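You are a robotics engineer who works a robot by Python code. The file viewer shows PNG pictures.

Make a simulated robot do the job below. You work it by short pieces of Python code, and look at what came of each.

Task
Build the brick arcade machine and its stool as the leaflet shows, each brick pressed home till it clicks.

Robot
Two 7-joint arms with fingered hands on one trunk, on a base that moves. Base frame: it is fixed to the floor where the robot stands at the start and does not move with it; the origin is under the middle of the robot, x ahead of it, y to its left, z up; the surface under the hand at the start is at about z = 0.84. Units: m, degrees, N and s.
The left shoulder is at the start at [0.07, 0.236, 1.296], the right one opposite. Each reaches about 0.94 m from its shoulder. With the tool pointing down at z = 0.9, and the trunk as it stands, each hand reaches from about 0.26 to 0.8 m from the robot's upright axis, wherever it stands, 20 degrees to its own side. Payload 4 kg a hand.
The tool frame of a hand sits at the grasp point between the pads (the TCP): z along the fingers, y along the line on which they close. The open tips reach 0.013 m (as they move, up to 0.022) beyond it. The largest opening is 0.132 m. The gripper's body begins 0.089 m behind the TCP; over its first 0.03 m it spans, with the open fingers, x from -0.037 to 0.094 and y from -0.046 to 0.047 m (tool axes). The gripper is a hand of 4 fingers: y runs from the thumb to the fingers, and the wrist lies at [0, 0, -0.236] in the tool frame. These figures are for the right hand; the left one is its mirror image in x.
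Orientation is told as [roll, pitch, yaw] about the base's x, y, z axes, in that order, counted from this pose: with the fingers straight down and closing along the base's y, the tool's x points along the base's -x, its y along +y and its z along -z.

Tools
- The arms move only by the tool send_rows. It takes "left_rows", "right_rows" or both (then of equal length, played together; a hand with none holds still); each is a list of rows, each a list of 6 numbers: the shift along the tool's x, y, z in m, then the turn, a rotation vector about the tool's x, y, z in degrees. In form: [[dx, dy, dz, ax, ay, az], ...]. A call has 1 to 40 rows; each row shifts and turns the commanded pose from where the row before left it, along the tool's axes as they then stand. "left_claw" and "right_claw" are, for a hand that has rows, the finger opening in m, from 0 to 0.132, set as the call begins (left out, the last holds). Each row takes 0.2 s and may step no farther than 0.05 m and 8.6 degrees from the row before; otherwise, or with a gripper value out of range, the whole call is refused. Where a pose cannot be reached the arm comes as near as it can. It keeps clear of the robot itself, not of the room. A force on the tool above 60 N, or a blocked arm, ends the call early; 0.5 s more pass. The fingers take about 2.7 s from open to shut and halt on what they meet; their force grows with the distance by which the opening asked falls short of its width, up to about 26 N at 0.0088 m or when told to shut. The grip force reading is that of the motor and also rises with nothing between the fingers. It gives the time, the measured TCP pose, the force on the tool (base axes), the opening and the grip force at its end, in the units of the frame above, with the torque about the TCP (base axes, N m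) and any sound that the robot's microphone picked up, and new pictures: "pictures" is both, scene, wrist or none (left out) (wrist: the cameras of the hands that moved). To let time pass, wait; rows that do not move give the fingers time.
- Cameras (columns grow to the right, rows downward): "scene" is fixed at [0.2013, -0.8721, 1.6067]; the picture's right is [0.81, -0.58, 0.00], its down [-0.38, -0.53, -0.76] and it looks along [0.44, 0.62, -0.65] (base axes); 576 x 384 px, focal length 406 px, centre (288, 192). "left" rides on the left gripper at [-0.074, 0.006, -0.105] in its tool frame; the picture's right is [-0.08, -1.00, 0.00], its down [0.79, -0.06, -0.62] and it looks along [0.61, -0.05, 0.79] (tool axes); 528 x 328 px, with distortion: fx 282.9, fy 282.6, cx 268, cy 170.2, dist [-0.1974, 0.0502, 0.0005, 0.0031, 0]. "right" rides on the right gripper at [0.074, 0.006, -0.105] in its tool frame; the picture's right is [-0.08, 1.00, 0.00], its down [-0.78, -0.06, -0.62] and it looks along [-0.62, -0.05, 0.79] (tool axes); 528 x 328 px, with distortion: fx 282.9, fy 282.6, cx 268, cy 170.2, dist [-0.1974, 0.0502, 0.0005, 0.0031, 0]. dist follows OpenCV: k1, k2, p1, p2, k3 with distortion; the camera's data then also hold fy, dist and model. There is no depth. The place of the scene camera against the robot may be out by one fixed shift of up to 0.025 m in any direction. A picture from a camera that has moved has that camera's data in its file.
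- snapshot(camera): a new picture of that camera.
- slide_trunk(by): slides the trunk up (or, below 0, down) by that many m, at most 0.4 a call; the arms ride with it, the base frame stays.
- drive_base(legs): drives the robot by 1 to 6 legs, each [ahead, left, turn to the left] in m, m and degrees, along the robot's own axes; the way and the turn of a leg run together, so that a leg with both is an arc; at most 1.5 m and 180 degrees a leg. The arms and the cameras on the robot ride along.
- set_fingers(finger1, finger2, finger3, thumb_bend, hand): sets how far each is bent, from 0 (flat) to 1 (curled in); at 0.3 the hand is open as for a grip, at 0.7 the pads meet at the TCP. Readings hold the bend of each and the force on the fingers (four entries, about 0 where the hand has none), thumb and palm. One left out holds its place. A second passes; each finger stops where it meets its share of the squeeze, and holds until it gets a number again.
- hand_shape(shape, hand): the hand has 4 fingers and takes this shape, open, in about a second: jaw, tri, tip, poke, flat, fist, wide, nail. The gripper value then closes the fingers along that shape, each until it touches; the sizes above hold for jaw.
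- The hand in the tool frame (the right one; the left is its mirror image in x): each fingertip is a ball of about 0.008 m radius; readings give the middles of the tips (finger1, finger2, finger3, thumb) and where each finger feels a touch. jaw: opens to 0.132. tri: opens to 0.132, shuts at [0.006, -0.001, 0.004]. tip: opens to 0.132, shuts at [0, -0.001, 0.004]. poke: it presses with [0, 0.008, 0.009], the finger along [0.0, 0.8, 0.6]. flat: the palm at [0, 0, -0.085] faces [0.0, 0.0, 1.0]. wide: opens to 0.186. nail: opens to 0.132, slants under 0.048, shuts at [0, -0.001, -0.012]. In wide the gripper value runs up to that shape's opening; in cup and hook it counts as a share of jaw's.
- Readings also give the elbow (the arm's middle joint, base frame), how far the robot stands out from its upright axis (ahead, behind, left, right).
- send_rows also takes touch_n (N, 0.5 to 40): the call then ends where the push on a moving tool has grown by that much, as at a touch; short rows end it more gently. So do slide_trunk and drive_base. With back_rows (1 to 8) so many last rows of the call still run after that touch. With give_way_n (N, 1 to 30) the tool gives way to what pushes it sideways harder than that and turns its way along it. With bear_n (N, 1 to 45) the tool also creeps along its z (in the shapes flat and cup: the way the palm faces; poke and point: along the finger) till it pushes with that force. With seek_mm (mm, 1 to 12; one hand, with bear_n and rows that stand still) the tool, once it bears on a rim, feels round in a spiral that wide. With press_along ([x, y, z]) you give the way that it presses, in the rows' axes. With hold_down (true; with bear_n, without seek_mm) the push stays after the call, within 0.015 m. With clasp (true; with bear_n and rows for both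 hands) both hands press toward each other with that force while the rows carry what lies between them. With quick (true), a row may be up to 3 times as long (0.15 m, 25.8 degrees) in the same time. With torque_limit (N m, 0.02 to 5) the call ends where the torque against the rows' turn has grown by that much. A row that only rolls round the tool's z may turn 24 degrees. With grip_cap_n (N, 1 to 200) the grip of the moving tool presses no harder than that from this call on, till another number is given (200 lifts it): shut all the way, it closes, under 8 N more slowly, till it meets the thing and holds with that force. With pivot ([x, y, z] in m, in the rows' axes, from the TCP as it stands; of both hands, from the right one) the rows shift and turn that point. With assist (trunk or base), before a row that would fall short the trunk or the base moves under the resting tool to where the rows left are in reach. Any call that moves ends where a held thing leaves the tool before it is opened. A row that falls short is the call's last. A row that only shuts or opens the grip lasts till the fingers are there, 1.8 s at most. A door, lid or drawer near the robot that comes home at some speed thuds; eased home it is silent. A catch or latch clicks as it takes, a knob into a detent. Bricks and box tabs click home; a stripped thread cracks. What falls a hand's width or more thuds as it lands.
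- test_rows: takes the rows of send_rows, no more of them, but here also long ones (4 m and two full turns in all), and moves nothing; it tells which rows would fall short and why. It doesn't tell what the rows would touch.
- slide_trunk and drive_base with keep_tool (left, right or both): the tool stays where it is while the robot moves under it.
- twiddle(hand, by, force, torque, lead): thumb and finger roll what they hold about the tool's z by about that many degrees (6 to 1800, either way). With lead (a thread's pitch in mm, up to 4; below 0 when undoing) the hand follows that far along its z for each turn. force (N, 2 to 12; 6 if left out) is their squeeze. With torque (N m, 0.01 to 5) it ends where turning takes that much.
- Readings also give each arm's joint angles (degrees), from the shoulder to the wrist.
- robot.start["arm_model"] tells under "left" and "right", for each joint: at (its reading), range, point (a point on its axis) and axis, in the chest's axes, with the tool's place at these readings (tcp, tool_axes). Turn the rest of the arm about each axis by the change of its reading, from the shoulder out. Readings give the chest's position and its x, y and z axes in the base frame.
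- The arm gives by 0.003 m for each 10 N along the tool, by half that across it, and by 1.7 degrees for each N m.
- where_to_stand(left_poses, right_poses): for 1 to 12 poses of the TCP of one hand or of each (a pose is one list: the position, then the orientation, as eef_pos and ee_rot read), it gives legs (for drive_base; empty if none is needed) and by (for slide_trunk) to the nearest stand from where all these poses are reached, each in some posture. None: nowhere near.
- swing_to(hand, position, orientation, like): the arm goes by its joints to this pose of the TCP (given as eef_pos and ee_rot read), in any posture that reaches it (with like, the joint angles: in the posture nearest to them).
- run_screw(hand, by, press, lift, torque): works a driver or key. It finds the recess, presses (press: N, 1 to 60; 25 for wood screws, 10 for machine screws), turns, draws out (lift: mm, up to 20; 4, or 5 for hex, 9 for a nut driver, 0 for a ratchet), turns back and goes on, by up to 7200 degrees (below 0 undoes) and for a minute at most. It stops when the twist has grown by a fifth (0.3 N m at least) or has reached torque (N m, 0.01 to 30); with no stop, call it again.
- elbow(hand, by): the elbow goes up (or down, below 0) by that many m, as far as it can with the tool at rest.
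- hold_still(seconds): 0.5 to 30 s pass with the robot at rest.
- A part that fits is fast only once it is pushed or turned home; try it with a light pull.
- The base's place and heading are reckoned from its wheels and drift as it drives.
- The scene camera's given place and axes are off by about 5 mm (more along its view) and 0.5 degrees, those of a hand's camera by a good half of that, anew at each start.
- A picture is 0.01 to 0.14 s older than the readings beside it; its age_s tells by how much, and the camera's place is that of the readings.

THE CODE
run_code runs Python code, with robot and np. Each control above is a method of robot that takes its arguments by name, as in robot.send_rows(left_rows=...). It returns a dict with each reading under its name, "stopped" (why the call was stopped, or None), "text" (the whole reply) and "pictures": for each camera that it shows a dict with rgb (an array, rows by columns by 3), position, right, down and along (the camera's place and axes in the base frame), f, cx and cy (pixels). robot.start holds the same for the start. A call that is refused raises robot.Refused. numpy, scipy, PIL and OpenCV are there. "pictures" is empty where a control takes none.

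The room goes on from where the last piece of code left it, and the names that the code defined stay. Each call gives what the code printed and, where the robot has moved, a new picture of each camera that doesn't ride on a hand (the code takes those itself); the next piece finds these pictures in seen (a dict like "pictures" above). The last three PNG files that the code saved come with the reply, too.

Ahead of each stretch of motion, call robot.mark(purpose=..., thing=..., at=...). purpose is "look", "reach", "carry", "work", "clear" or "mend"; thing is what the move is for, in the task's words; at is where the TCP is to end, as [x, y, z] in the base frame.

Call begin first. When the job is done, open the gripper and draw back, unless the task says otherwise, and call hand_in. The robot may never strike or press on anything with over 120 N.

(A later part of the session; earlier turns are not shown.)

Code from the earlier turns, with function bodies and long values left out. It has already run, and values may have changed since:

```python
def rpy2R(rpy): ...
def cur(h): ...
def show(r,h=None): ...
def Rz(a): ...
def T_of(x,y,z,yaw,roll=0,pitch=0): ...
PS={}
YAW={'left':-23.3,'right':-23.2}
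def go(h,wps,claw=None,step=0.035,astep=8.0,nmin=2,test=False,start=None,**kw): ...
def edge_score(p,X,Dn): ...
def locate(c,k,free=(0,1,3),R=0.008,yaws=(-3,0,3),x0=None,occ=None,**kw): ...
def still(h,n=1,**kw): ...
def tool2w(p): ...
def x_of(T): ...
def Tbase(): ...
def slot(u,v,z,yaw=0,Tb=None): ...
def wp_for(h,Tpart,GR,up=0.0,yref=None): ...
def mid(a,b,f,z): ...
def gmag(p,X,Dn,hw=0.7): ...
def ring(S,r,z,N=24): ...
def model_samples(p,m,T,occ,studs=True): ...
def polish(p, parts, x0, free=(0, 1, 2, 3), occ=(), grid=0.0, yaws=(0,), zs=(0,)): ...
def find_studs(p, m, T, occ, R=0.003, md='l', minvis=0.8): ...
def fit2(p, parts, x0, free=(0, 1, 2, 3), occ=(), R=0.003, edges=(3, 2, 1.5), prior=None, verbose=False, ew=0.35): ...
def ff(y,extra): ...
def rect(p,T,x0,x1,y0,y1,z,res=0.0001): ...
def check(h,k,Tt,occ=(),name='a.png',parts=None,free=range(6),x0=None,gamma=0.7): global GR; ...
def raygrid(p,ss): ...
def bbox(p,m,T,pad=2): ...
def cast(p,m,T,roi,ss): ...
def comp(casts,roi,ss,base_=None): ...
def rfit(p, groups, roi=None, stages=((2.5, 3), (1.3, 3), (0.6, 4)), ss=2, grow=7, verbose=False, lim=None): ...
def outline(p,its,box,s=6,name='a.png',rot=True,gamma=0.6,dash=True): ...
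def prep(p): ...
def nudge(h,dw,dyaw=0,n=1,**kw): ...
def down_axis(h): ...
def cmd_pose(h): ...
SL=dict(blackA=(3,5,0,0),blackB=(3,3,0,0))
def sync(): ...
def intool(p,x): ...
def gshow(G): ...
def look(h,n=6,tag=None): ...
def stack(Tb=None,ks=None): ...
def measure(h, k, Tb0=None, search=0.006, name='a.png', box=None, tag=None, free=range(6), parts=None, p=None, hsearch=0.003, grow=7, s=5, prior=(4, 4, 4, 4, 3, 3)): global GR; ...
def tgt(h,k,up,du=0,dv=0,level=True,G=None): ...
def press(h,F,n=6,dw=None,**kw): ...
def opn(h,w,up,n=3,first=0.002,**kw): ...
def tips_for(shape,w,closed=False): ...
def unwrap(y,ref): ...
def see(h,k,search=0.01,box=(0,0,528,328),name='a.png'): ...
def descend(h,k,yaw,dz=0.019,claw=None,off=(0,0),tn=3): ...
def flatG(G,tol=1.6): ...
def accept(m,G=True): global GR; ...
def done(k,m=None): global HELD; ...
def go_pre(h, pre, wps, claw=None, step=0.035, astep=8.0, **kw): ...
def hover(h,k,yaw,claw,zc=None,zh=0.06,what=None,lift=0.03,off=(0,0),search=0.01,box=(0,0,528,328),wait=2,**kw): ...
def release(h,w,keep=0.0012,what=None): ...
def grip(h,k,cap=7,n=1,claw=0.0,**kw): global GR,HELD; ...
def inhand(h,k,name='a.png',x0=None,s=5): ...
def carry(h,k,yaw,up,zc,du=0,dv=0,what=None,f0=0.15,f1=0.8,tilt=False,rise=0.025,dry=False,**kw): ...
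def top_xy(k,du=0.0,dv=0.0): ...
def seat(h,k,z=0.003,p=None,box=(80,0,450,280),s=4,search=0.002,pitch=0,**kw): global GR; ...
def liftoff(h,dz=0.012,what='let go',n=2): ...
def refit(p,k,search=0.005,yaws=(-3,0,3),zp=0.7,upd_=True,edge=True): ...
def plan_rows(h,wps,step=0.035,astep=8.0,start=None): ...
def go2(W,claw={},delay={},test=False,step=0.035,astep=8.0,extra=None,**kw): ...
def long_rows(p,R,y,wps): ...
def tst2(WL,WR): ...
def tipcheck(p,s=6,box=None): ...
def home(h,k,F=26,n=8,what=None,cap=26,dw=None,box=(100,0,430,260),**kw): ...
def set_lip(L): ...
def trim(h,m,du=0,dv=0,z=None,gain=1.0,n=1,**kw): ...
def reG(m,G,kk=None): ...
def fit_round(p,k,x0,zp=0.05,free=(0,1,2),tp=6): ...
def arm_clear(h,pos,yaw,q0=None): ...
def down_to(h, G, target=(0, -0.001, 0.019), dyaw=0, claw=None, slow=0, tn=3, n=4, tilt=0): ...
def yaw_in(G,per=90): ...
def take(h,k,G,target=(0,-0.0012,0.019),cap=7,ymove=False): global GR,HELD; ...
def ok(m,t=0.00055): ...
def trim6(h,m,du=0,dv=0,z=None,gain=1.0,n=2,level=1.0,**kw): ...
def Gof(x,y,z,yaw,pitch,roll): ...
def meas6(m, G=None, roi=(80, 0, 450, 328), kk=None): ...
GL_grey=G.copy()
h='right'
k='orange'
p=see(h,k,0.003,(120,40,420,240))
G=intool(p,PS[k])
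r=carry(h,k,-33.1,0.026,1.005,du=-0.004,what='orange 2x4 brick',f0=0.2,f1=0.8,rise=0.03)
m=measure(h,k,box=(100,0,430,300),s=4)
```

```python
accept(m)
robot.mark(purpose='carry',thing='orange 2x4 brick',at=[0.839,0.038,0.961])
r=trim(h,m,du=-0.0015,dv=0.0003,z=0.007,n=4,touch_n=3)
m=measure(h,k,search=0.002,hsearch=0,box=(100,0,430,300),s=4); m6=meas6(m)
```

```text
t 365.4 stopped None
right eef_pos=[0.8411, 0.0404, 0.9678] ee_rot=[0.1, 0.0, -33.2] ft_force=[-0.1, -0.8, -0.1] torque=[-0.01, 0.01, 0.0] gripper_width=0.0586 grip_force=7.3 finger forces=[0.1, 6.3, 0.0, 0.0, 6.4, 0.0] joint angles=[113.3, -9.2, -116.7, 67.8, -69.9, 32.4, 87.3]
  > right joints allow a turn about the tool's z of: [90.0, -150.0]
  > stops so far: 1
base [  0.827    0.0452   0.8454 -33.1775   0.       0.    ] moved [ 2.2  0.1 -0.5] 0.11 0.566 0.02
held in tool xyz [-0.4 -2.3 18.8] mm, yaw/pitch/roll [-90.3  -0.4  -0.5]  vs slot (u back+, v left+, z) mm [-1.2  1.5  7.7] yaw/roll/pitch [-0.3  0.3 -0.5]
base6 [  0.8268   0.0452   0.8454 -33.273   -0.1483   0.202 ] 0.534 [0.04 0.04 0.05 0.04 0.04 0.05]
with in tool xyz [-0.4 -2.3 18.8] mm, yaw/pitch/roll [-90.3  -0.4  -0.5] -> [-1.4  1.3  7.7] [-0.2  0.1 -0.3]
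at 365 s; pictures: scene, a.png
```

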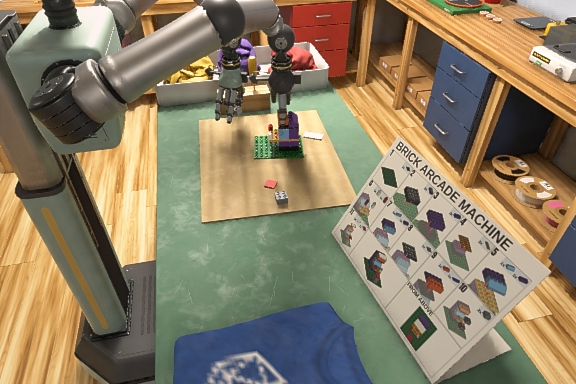

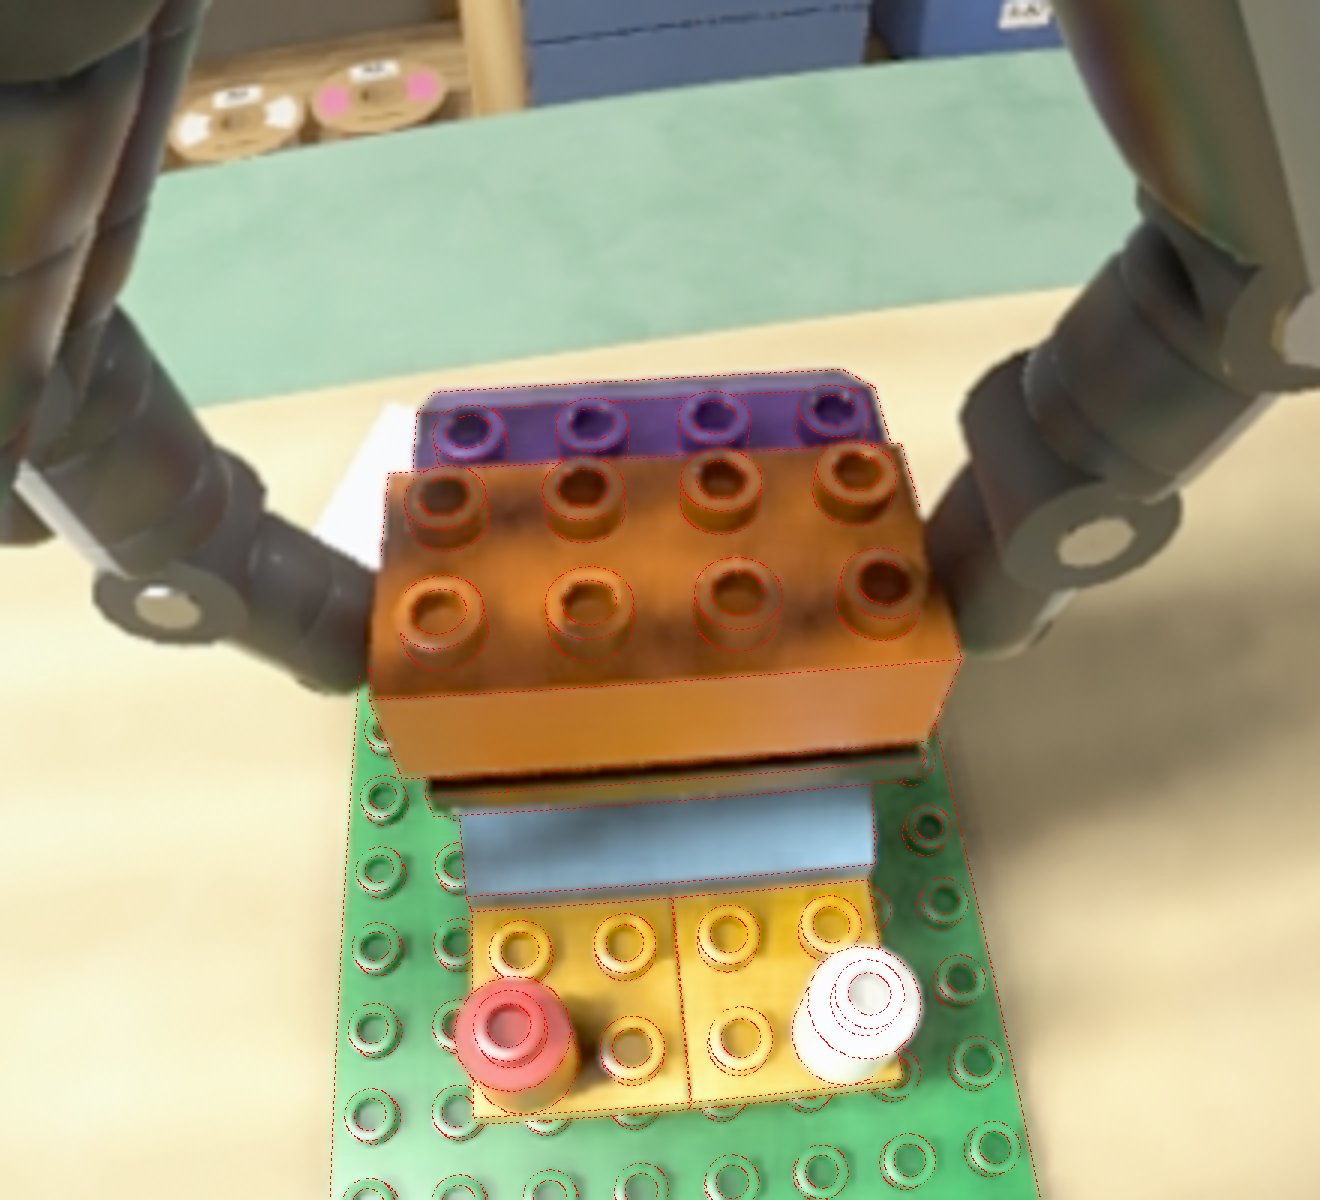

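```python
accept(m)
r=trim(h,m,du=0.0005,dv=0.0001,z=0.0057,n=2)
m=measure(h,k,search=0.0,hsearch=0,box=(100,0,430,300),s=4); m6=meas6(m)
```

```text
t 366.0 stopped None
right eef_pos=[0.8393, 0.0383, 0.9644] ee_rot=[0.0, -0.1, -32.7] ft_force=[0.3, 0.0, 0.3] torque=[0.0, -0.02, -0.04] gripper_width=0.0586 grip_force=7.3 finger forces=[0.1, 6.4, 0.1, 0.0, 6.4, 0.0] joint angles=[113.2, -8.9, -116.8, 68.2, -69.7, 32.1, 86.9]
  > right joints allow a turn about the tool's z of: [90.0, -150.0]
  > stops so far: 1
base [  0.8263   0.0445   0.844  -33.1415   0.       0.    ] moved [-0.8 -0.6 -1.4] 0.04 0.567 0.04
held in tool xyz [-0.4 -2.3 18.7] mm, yaw/pitch/roll [-90.2  -0.3  -0.5]  vs slot (u back+, v left+, z) mm [-1.2 -0.4  5.7] yaw/roll/pitch [ 0.2  0.3 -0.4]
base6 [  0.826    0.0445   0.8439 -33.259   -0.1727   0.1906] 0.537 [0.04 0.03 0.05 0.03 0.04 0.05]
with in tool xyz [-0.4 -2.3 18.7] mm, yaw/pitch/roll [-90.2  -0.3  -0.5] -> [-1.3 -0.5  5.8] [ 0.4  0.1 -0.2]
at 366 s; pictures: scene, a.png
```

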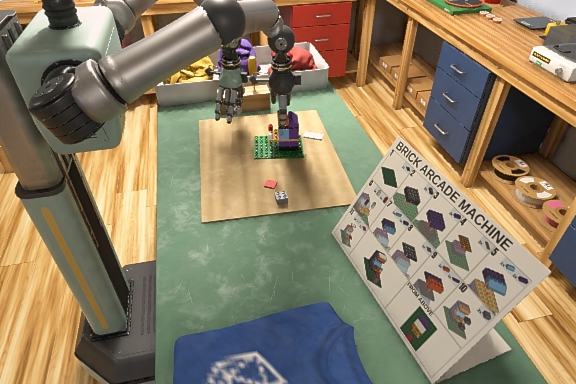

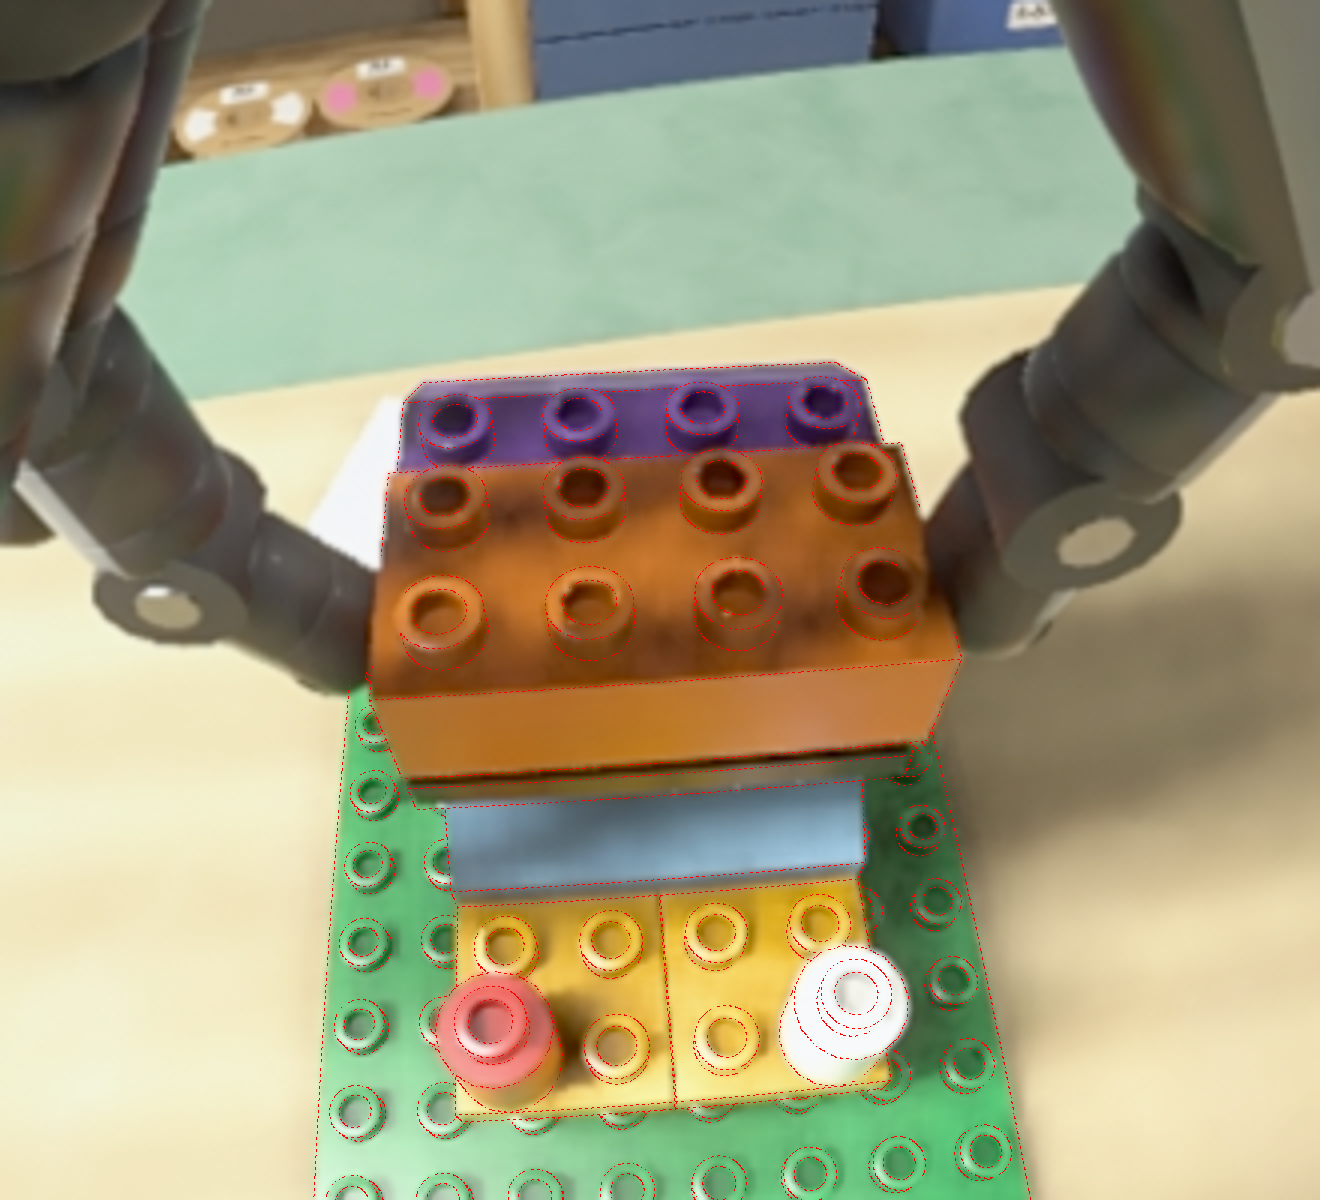

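```python
accept(m); print(cmd_pose(h)[0],cur(h)[0])
r=nudge(h,Rz(PS['base'][3])@[0.0017,0.0004,-0.0003],0,n=2); show(r,h)
m=measure(h,k,search=0.0,hsearch=0,box=(100,0,430,300),s=4); m6=meas6(m)
```

```text
[0.8392 0.0387 0.9657] [0.8393 0.0383 0.9644]
t 366.6 stopped None
right eef_pos=[0.8402, 0.0386, 0.9647] ee_rot=[0.0, -0.1, -32.7] ft_force=[-0.1, -0.2, -0.4] torque=[-0.02, -0.02, -0.05] gripper_width=0.0586 grip_force=7.4 finger forces=[0.0, 6.4, 0.1, 0.0, 6.5, 0.1] joint angles=[113.1, -9.3, -117.1, 67.4, -69.7, 32.5, 86.5]
  > right joints allow a turn about the tool's z of: [90.0, -150.0]
  > stops so far: 1
base [  0.8252   0.045    0.8447 -33.1636   0.       0.    ] moved [-1.1  0.4  0.7] -0.02 0.561 0.03
held in tool xyz [-0.3 -2.2 18.6] mm, yaw/pitch/roll [-90.2  -0.3  -0.6]  vs slot (u back+, v left+, z) mm [0.4 0.6 5.4] yaw/roll/pitch [ 0.2  0.3 -0.5]
base6 [  0.825    0.045    0.8446 -33.2501  -0.1268   0.1401] 0.525 [0.04 0.03 0.05 0.04 0.04 0.04]
with in tool xyz [-0.3 -2.2 18.6] mm, yaw/pitch/roll [-90.2  -0.3  -0.6] -> [0.3 0.5 5.4] [ 0.3  0.2 -0.4]
at 367 s; pictures: scene, a.png
```

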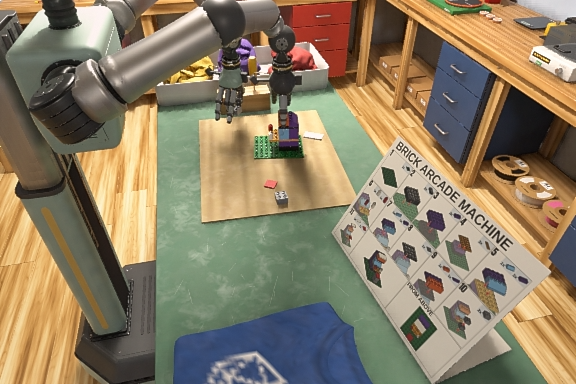

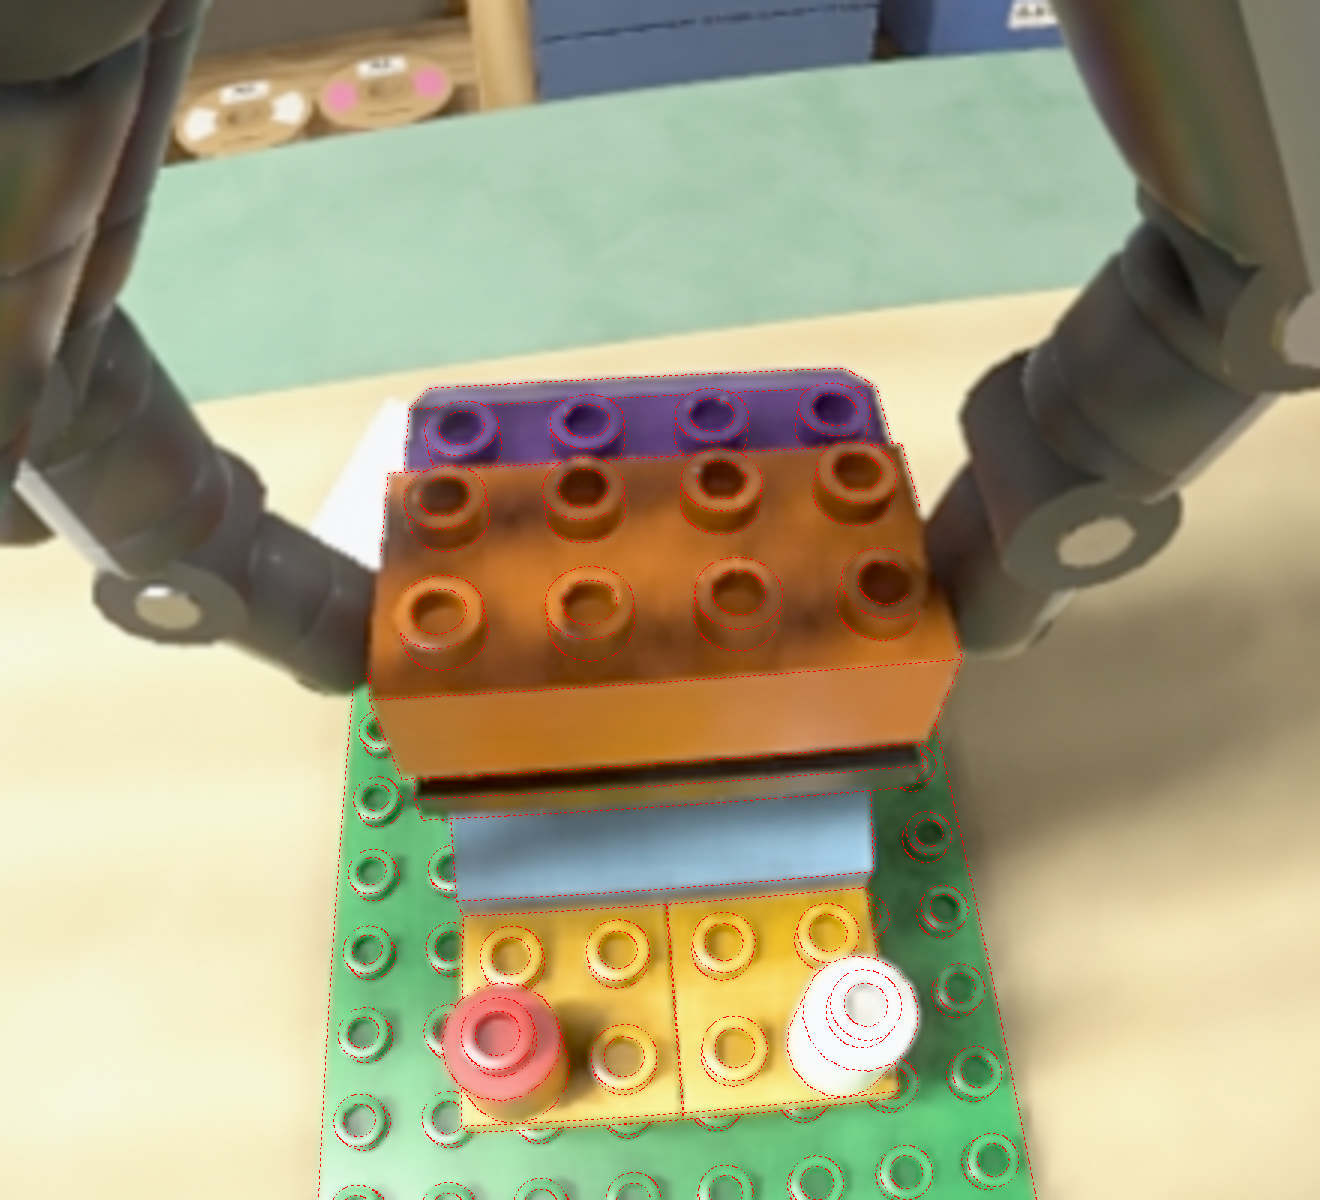

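```python
accept(m)
r,m=home(h,k,33,9,'orange 2x4 brick',dw=[0.0005,-0.0003,0],box=(100,0,430,300))
```

```text
t 368.8 stopped None
right eef_pos=[0.8417, 0.0389, 0.9544] ee_rot=[0.1, -0.4, -32.9] ft_force=[-1.9, -0.8, 32.4] torque=[-0.09, 0.06, -0.03] gripper_width=0.0568 grip_force=26.1 finger forces=[0.1, 29.4, 0.0, 0.0, 30.6, 0.0] joint angles=[111.6, -9.5, -117.4, 66.7, -69.1, 31.2, 86.5]
  > right joints allow a turn about the tool's z of: [90.0, -280.0]
  > heard: click
  > stops so far: 1
mean [-2.47, 0.07, 24.62] [[0.023, 0.0891, -0.0009], [0.0012, 0.0339, 0.0045], [-0.0228, 0.0786, 0.0029], [0.0003, -0.0395, 0.0027]]
[None, [0.0, 0.0297, 0.0046], None, [0.0006, -0.0345, 0.0024]]
base [  0.8267   0.0457   0.8447 -33.0281   0.       0.    ] moved [1.5 0.7 0.1] 0.14 0.582 0.03
held in tool xyz [ 0.1 -2.4 14.1] mm, yaw/pitch/roll [89.8  0.2  1.2]  vs slot (u back+, v left+, z) mm [ 0.3  0.1 -0.4] yaw/roll/pitch [-0.  -0.1  0.8]
at 369 s; pictures: scene, a.png
```

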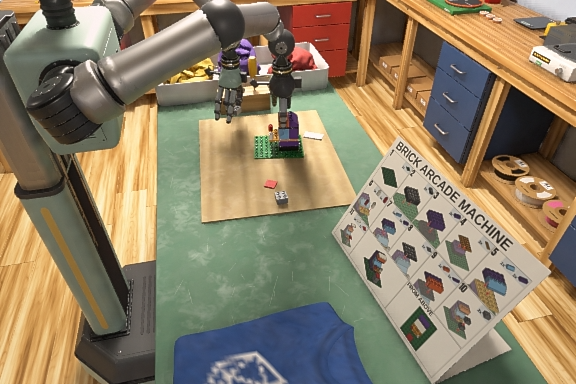

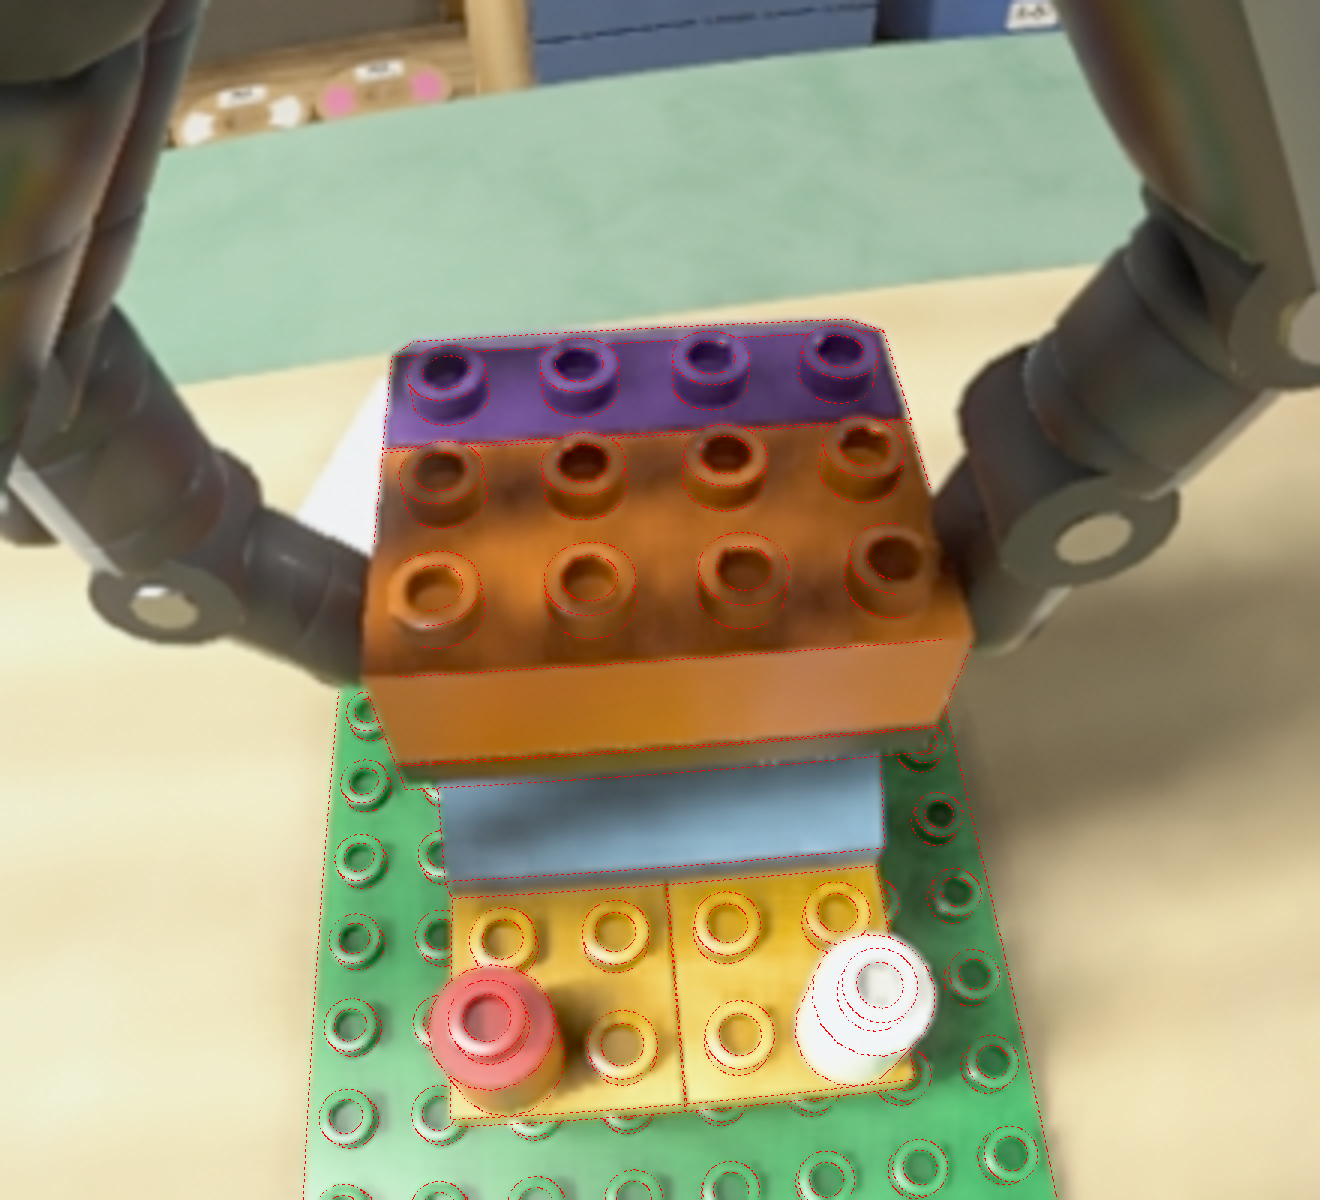

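```python
done(k,m)
release(h,0.078,what='orange 2x4 brick')
k='grey1'
p=hover(h,k,-21.5,0.078,zc=0.998,lift=0.036,what='grey 2x2 brick (stool)',wait=0)
G=intool(p,PS[k]); print(yaw_in(G)); pr_grey=p
refit(p,'redt',0.004)
```

```text
t 371.5 stopped None
right eef_pos=[0.843, 0.0387, 0.9564] ee_rot=[0.2, -0.2, -32.6] ft_force=[0.0, 0.1, 0.2] torque=[-0.01, 0.01, 0.01] gripper_width=0.0791 grip_force=0.0 finger forces=[0.0, 0.1, 0.1, 0.0, 0.0, 0.1] joint angles=[111.9, -9.1, -116.8, 67.3, -69.5, 31.1, 86.4]
  > right joints allow a turn about the tool's z of: [90.0, -280.0]
  > stops so far: 1
[[0.0221, 0.1016, -0.0113], [0.0005, 0.0479, 0.0049], [-0.0233, 0.1027, -0.0135], [0.0003, -0.0488, 0.0031]]
t 374.7 stopped None
right eef_pos=[0.6826, -0.1753, 0.9034] ee_rot=[-0.1, 0.2, -21.7] ft_force=[0.1, -0.6, -0.1] torque=[0.03, -0.02, 0.02] gripper_width=0.0791 grip_force=0.1 finger forces=[0.1, 0.1, 0.1, 0.1, 0.1, 0.0] joint angles=[114.6, 32.7, -123.6, 108.6, -65.1, 13.3, 71.1]
  > right joints allow a turn about the tool's z of: [100.0, -250.0]
  > stops so far: 1
grey1 edge [  0.6807  -0.1744   0.845  -21.5223] render [  0.6808  -0.1744   0.8448 -21.7858] moved [ 0.8  2.9 -0.2] 0.485 0.05
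    in tool xyz [ 1.8  0.3 58.6] mm, yaw/pitch/roll [-0.1 -0.2  0.1]
-0.08618713642792386
redt edge [  0.6948  -0.1011   0.845  -53.9358] render [  0.695   -0.1014   0.8446 -54.0926] moved [ 1.3  2.2 -0.4] 0.645 0.17 | in tool xyz [15.6 73.4 58.8] mm, yaw/pitch/roll [-32.4  -0.1   0.2]
at 375 s; pictures: scene, a.png
```

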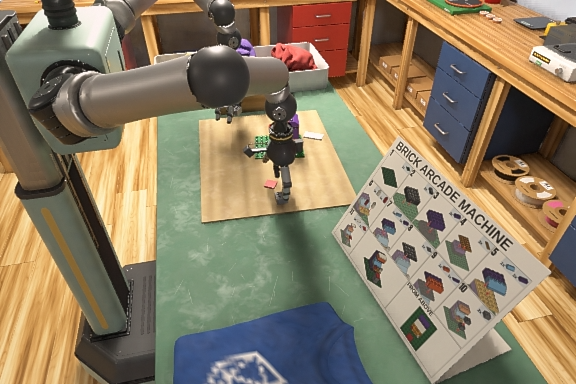

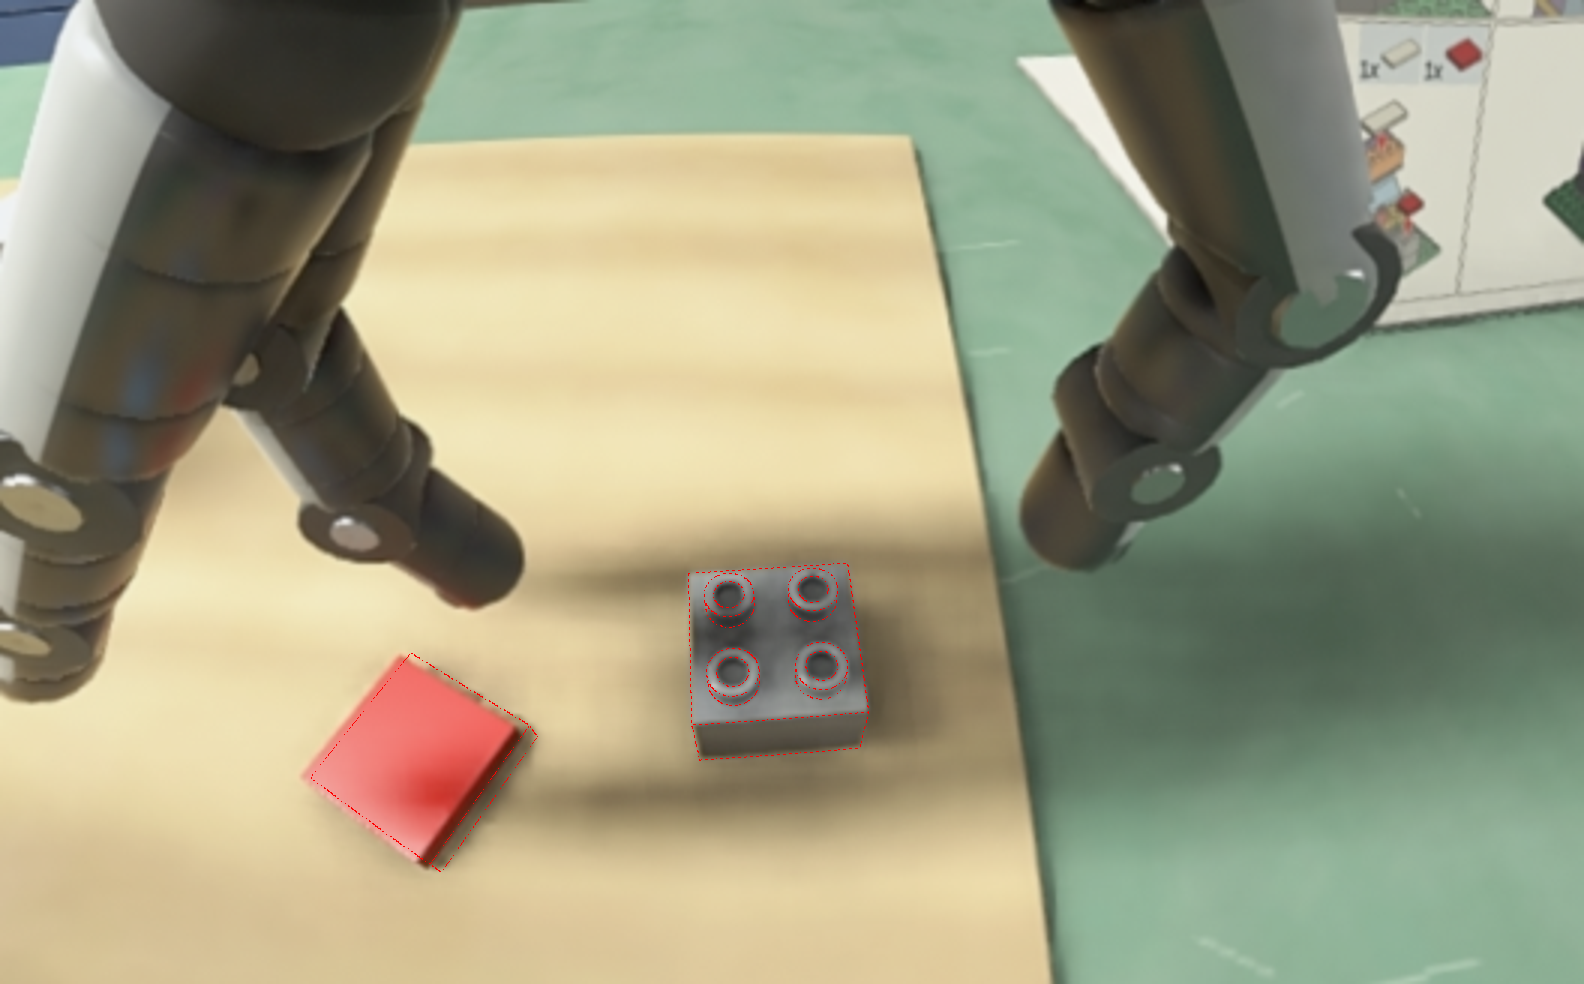

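```python
h='left'; k='grey2'; GR=GL_grey.copy(); HELD={k}
m=measure(h,k,search=0.004,hsearch=0,box=(60,60,400,328),name=None); accept(m)
Ts=slot(*SL[k]); py=x_of(np.block([[rpy2R([0,0,146.9]),np.zeros((3,1))],[np.zeros((1,3)),1]])@GR)[3]; dy=(py-x_of(Ts)[3]+180)%360-180
w=np.array(wp_for(h,Ts@T_of(0,0,0,90*np.round(dy/90)),GR,0.016,146.9)); w[4:]=0; a=np.r_[cur(h)[0],YAW[h],0,0]; print(a,w)
robot.mark(purpose='carry',thing='grey 2x2 brick (stool)',at=[float(w[0]),float(w[1]),float(w[2]-0.016)])
r=go(h,[mid(a,w,0.5,0.918),mid(a,w,0.95,w[2]+0.01),w],step=0.025); show(r,h)
m=measure(h,k,search=0.003,hsearch=0,box=(90,0,440,328),s=4)
```

```text
base [  0.8296   0.0452   0.8437 -32.7589   0.       0.    ] moved [ 2.8 -0.5 -1.1] 0.27 0.537 0.09
held in tool xyz [ 1.8 -0.4 19. ] mm, yaw/pitch/roll [-90.2  -0.7  -1.4]  vs slot (u back+, v left+, z) mm [-77.7 131.9  54.1] yaw/roll/pitch [-27.2  -1.3  -0.8]
[  0.7805   0.2341   0.9232 120.3      0.       0.    ] [  0.774    0.0805   0.8851 147.433    0.       0.    ]
t 376.8 stopped None
left eef_pos=[0.7742, 0.0788, 0.8875] ee_rot=[0.3, 0.1, 147.5] ft_force=[-0.6, 1.2, 0.3] torque=[-0.05, 0.0, 0.03] gripper_width=0.0264 grip_force=7.2 finger forces=[0.0, 6.7, 0.1, 0.1, 6.9, 0.0] joint angles=[105.2, 23.2, -112.3, 106.4, -70.3, 8.6, 72.7]
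  > left joints allow a turn about the tool's z of: [260.0, -100.0]
  > stops so far: 1
base [  0.8298   0.0452   0.8465 -32.6035   0.       0.    ] moved [0.2 0.  2.8] 0.16 0.614 0.16
held in tool xyz [ 0.7 -0.2 17.7] mm, yaw/pitch/roll [-90.7  -0.2  -0.6]  vs slot (u back+, v left+, z) mm [-0.2 -1.6 17. ] yaw/roll/pitch [-0.6 -0.7  0.1]
at 377 s; pictures: scene, a.png
```

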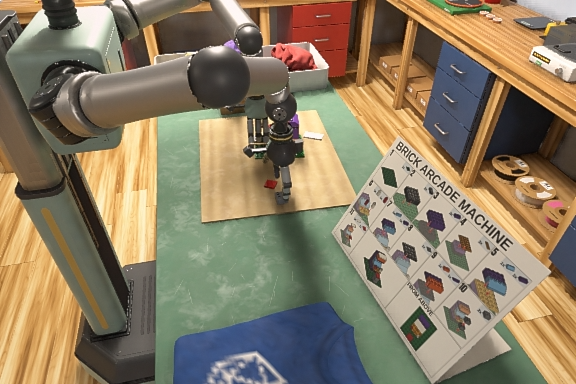

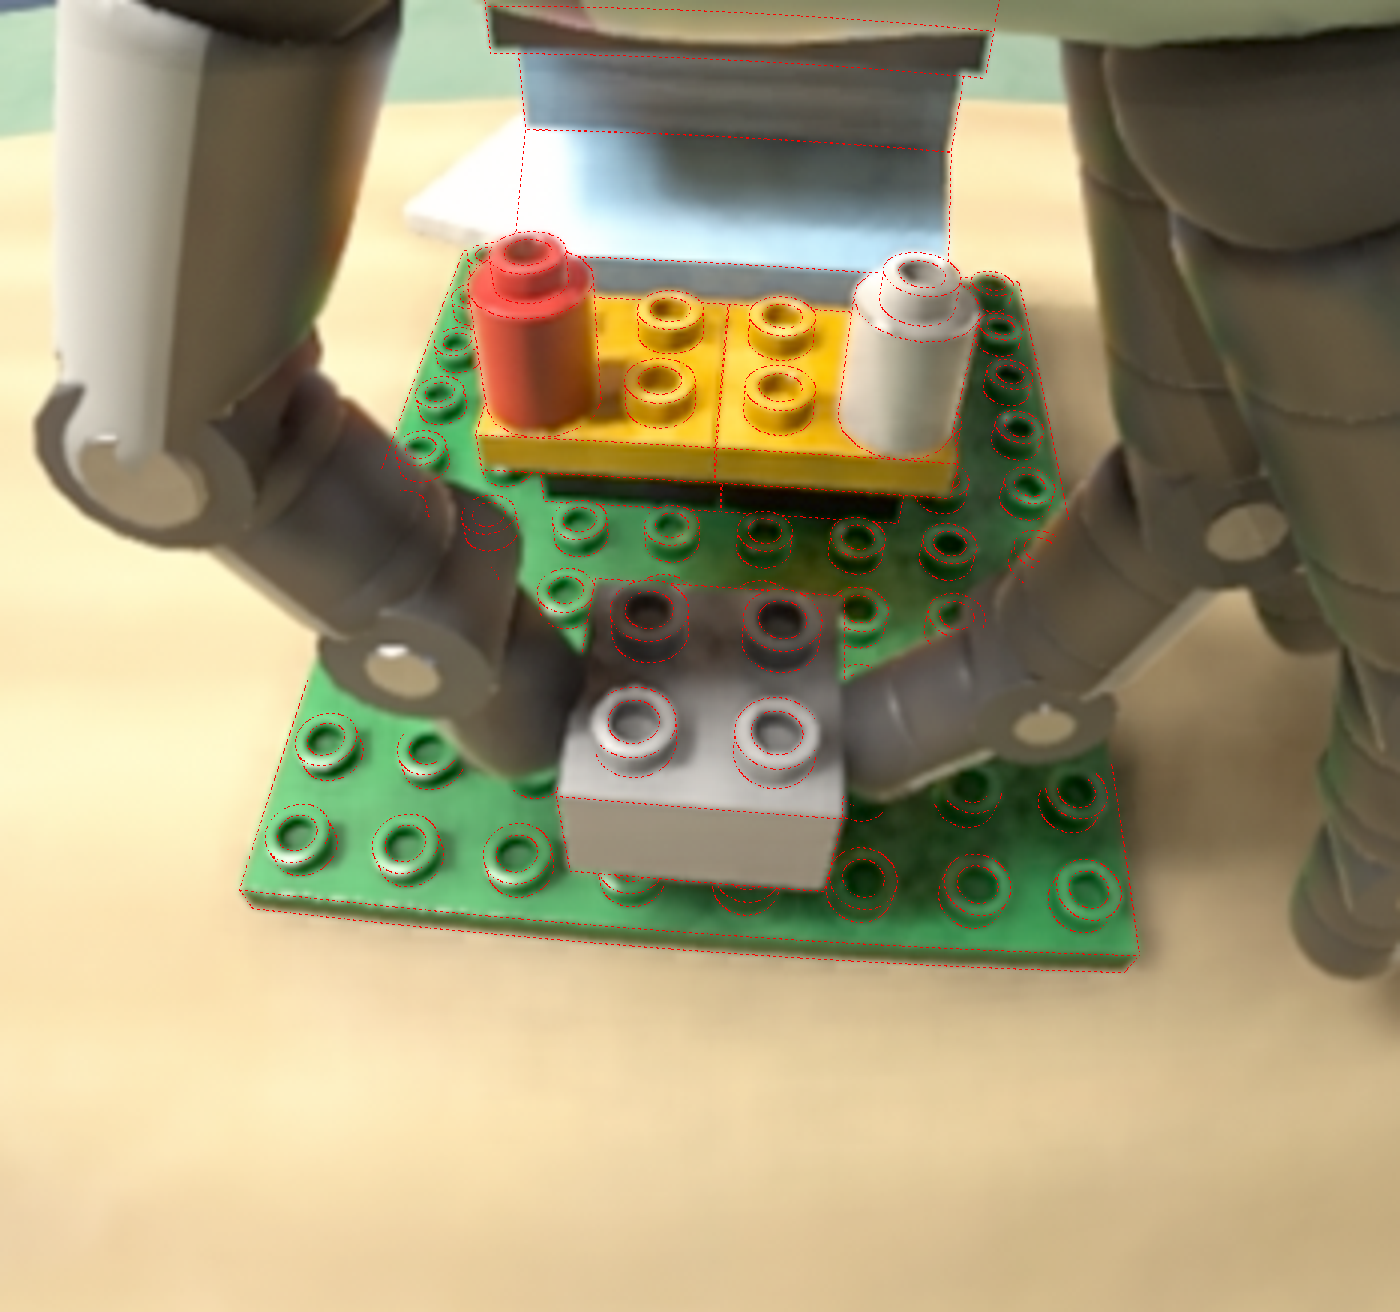

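```python
GG=Gof(1.0,-0.3,18.2,-90.4,-0.1,-0.6); m=reG(m,GG); accept(m)
r=trim(h,m,du=0,dv=0,z=0.006,n=3,gain=0.95)
m=measure(h,k,search=0.002,hsearch=0,box=(90,0,440,328),s=4); m2=reG(m,GG)
```

```text
with in tool xyz [ 1.  -0.3 18.2] mm, yaw/pitch/roll [-90.4  -0.1  -0.6] -> [ 0.1 -1.5 16.4] [-0.3 -0.7  0.2]
t 377.6 stopped None
left eef_pos=[0.7755, 0.082, 0.8775] ee_rot=[0.4, 0.1, 147.8] ft_force=[-0.2, 0.3, -0.3] torque=[-0.01, -0.03, -0.01] gripper_width=0.0264 grip_force=6.7 finger forces=[0.0, 6.8, 0.1, 0.1, 6.8, 0.1] joint angles=[104.1, 23.4, -112.8, 106.2, -69.7, 7.5, 72.8]
  > left joints allow a turn about the tool's z of: [250.0, -100.0]
  > stops so far: 1
base [  0.8308   0.0463   0.8462 -32.7025   0.       0.    ] moved [ 1.   1.  -0.3] -0.1 0.626 0.07
held in tool xyz [ 0.5 -0.1 17.3] mm, yaw/pitch/roll [-90.7  -0.2  -0.8]  vs slot (u back+, v left+, z) mm [-1.3  0.2  7.7] yaw/roll/pitch [-0.2 -0.9  0.2]
with in tool xyz [ 1.  -0.3 18.2] mm, yaw/pitch/roll [-90.4  -0.1  -0.6] -> [-0.8  0.4  6.7] [ 0.1 -0.7  0.3]
at 378 s; pictures: scene, a.png
```

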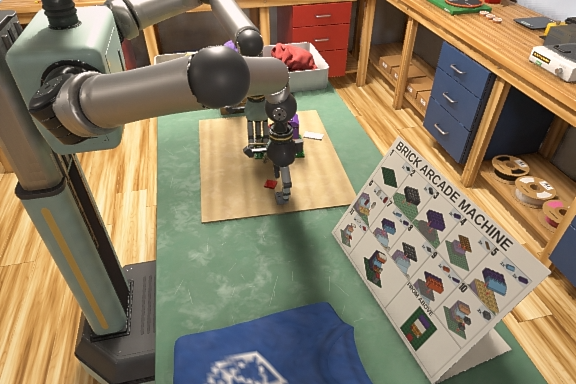

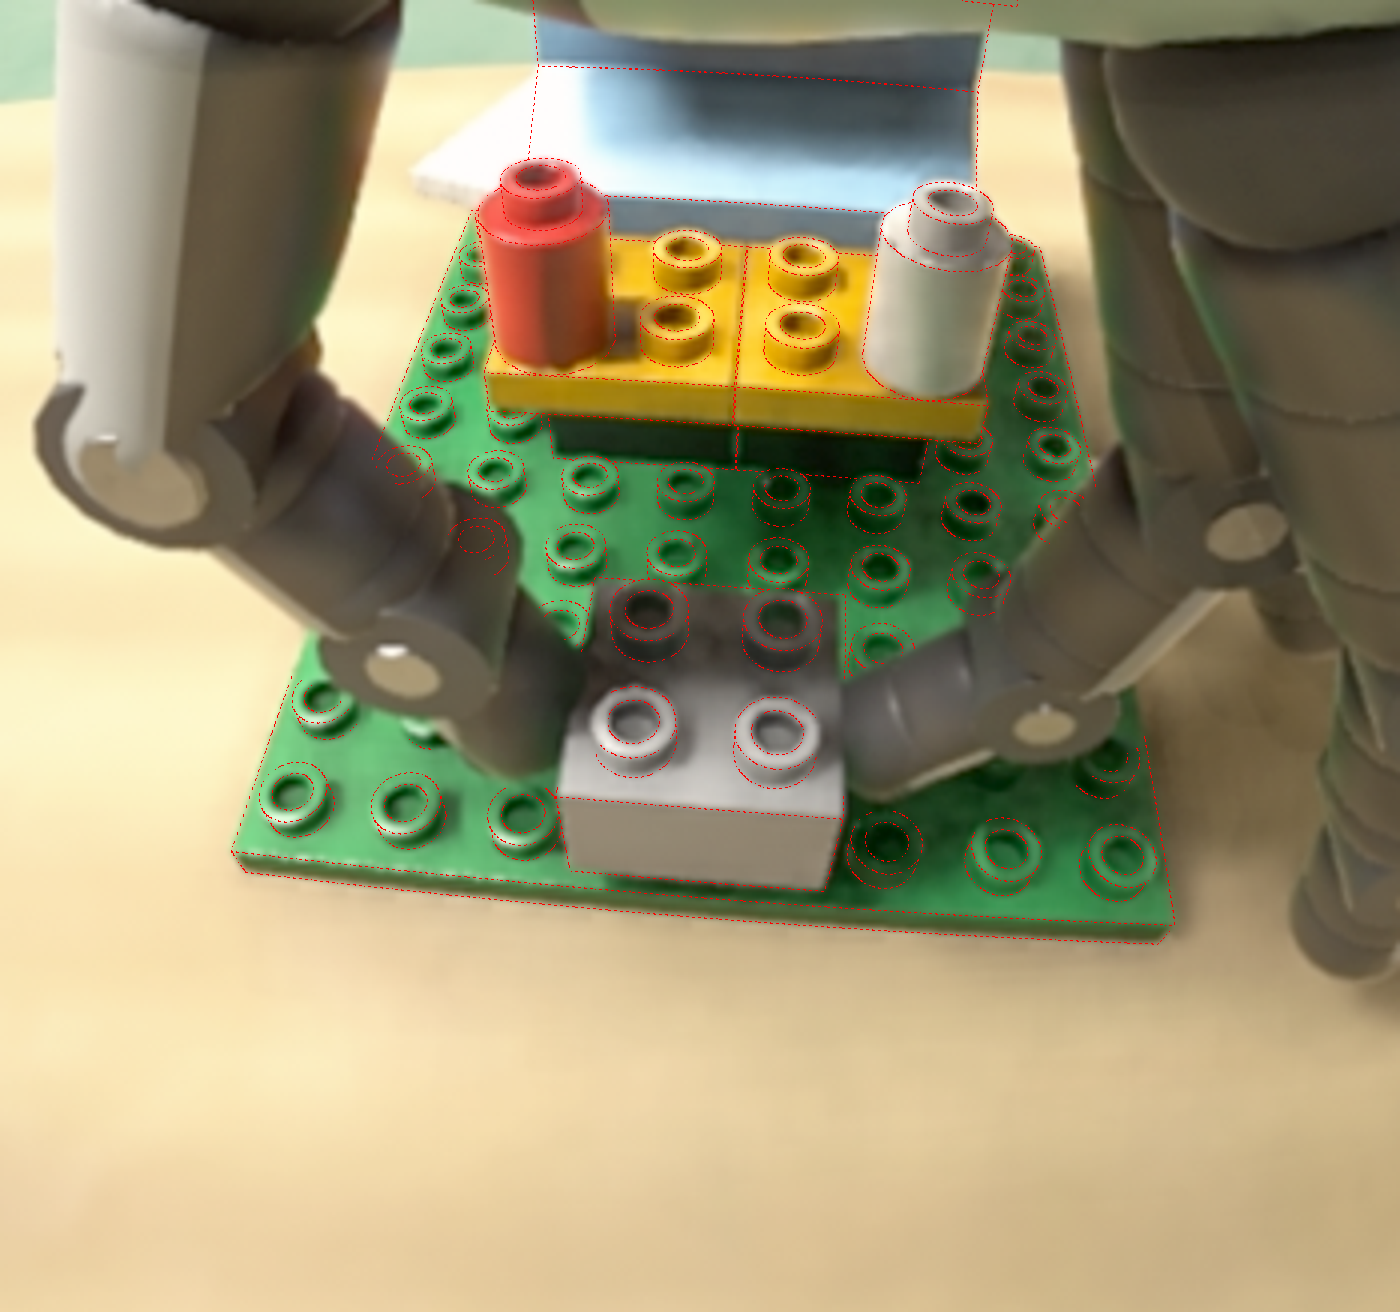

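```python
accept(m2)
r=nudge(h,Rz(PS['base'][3])@[0.001,-0.0003,-0.0012],0,n=2); show(r,h)
m=measure(h,k,search=0.0,hsearch=0,box=(90,0,440,328),s=3); m2=reG(m,GG)
```

```text
t 378.5 stopped None
left eef_pos=[0.7759, 0.0796, 0.8755] ee_rot=[0.3, 0.1, 147.8] ft_force=[0.4, -0.1, -0.2] torque=[0.01, -0.04, -0.02] gripper_width=0.0264 grip_force=7.3 finger forces=[0.1, 6.8, 0.1, 0.0, 6.8, 0.0] joint angles=[105.2, 22.6, -114.2, 105.9, -68.4, 8.4, 73.1]
  > left joints allow a turn about the tool's z of: [260.0, -100.0]
  > stops so far: 1
base [  0.8302   0.0461   0.846  -32.6636   0.       0.    ] moved [-0.5 -0.2 -0.2] 0.04 0.616 0.05
held in tool xyz [ 1.1 -0.2 18. ] mm, yaw/pitch/roll [-90.6  -0.4  -1. ]  vs slot (u back+, v left+, z) mm [ 1.3 -1.   5.1] yaw/roll/pitch [-0.1 -1.1 -0.1]
with in tool xyz [ 1.  -0.3 18.2] mm, yaw/pitch/roll [-90.4  -0.1  -0.6] -> [ 1.2 -0.9  4.9] [ 0.1 -0.7  0.2]
at 378 s; pictures: scene, a.png
```

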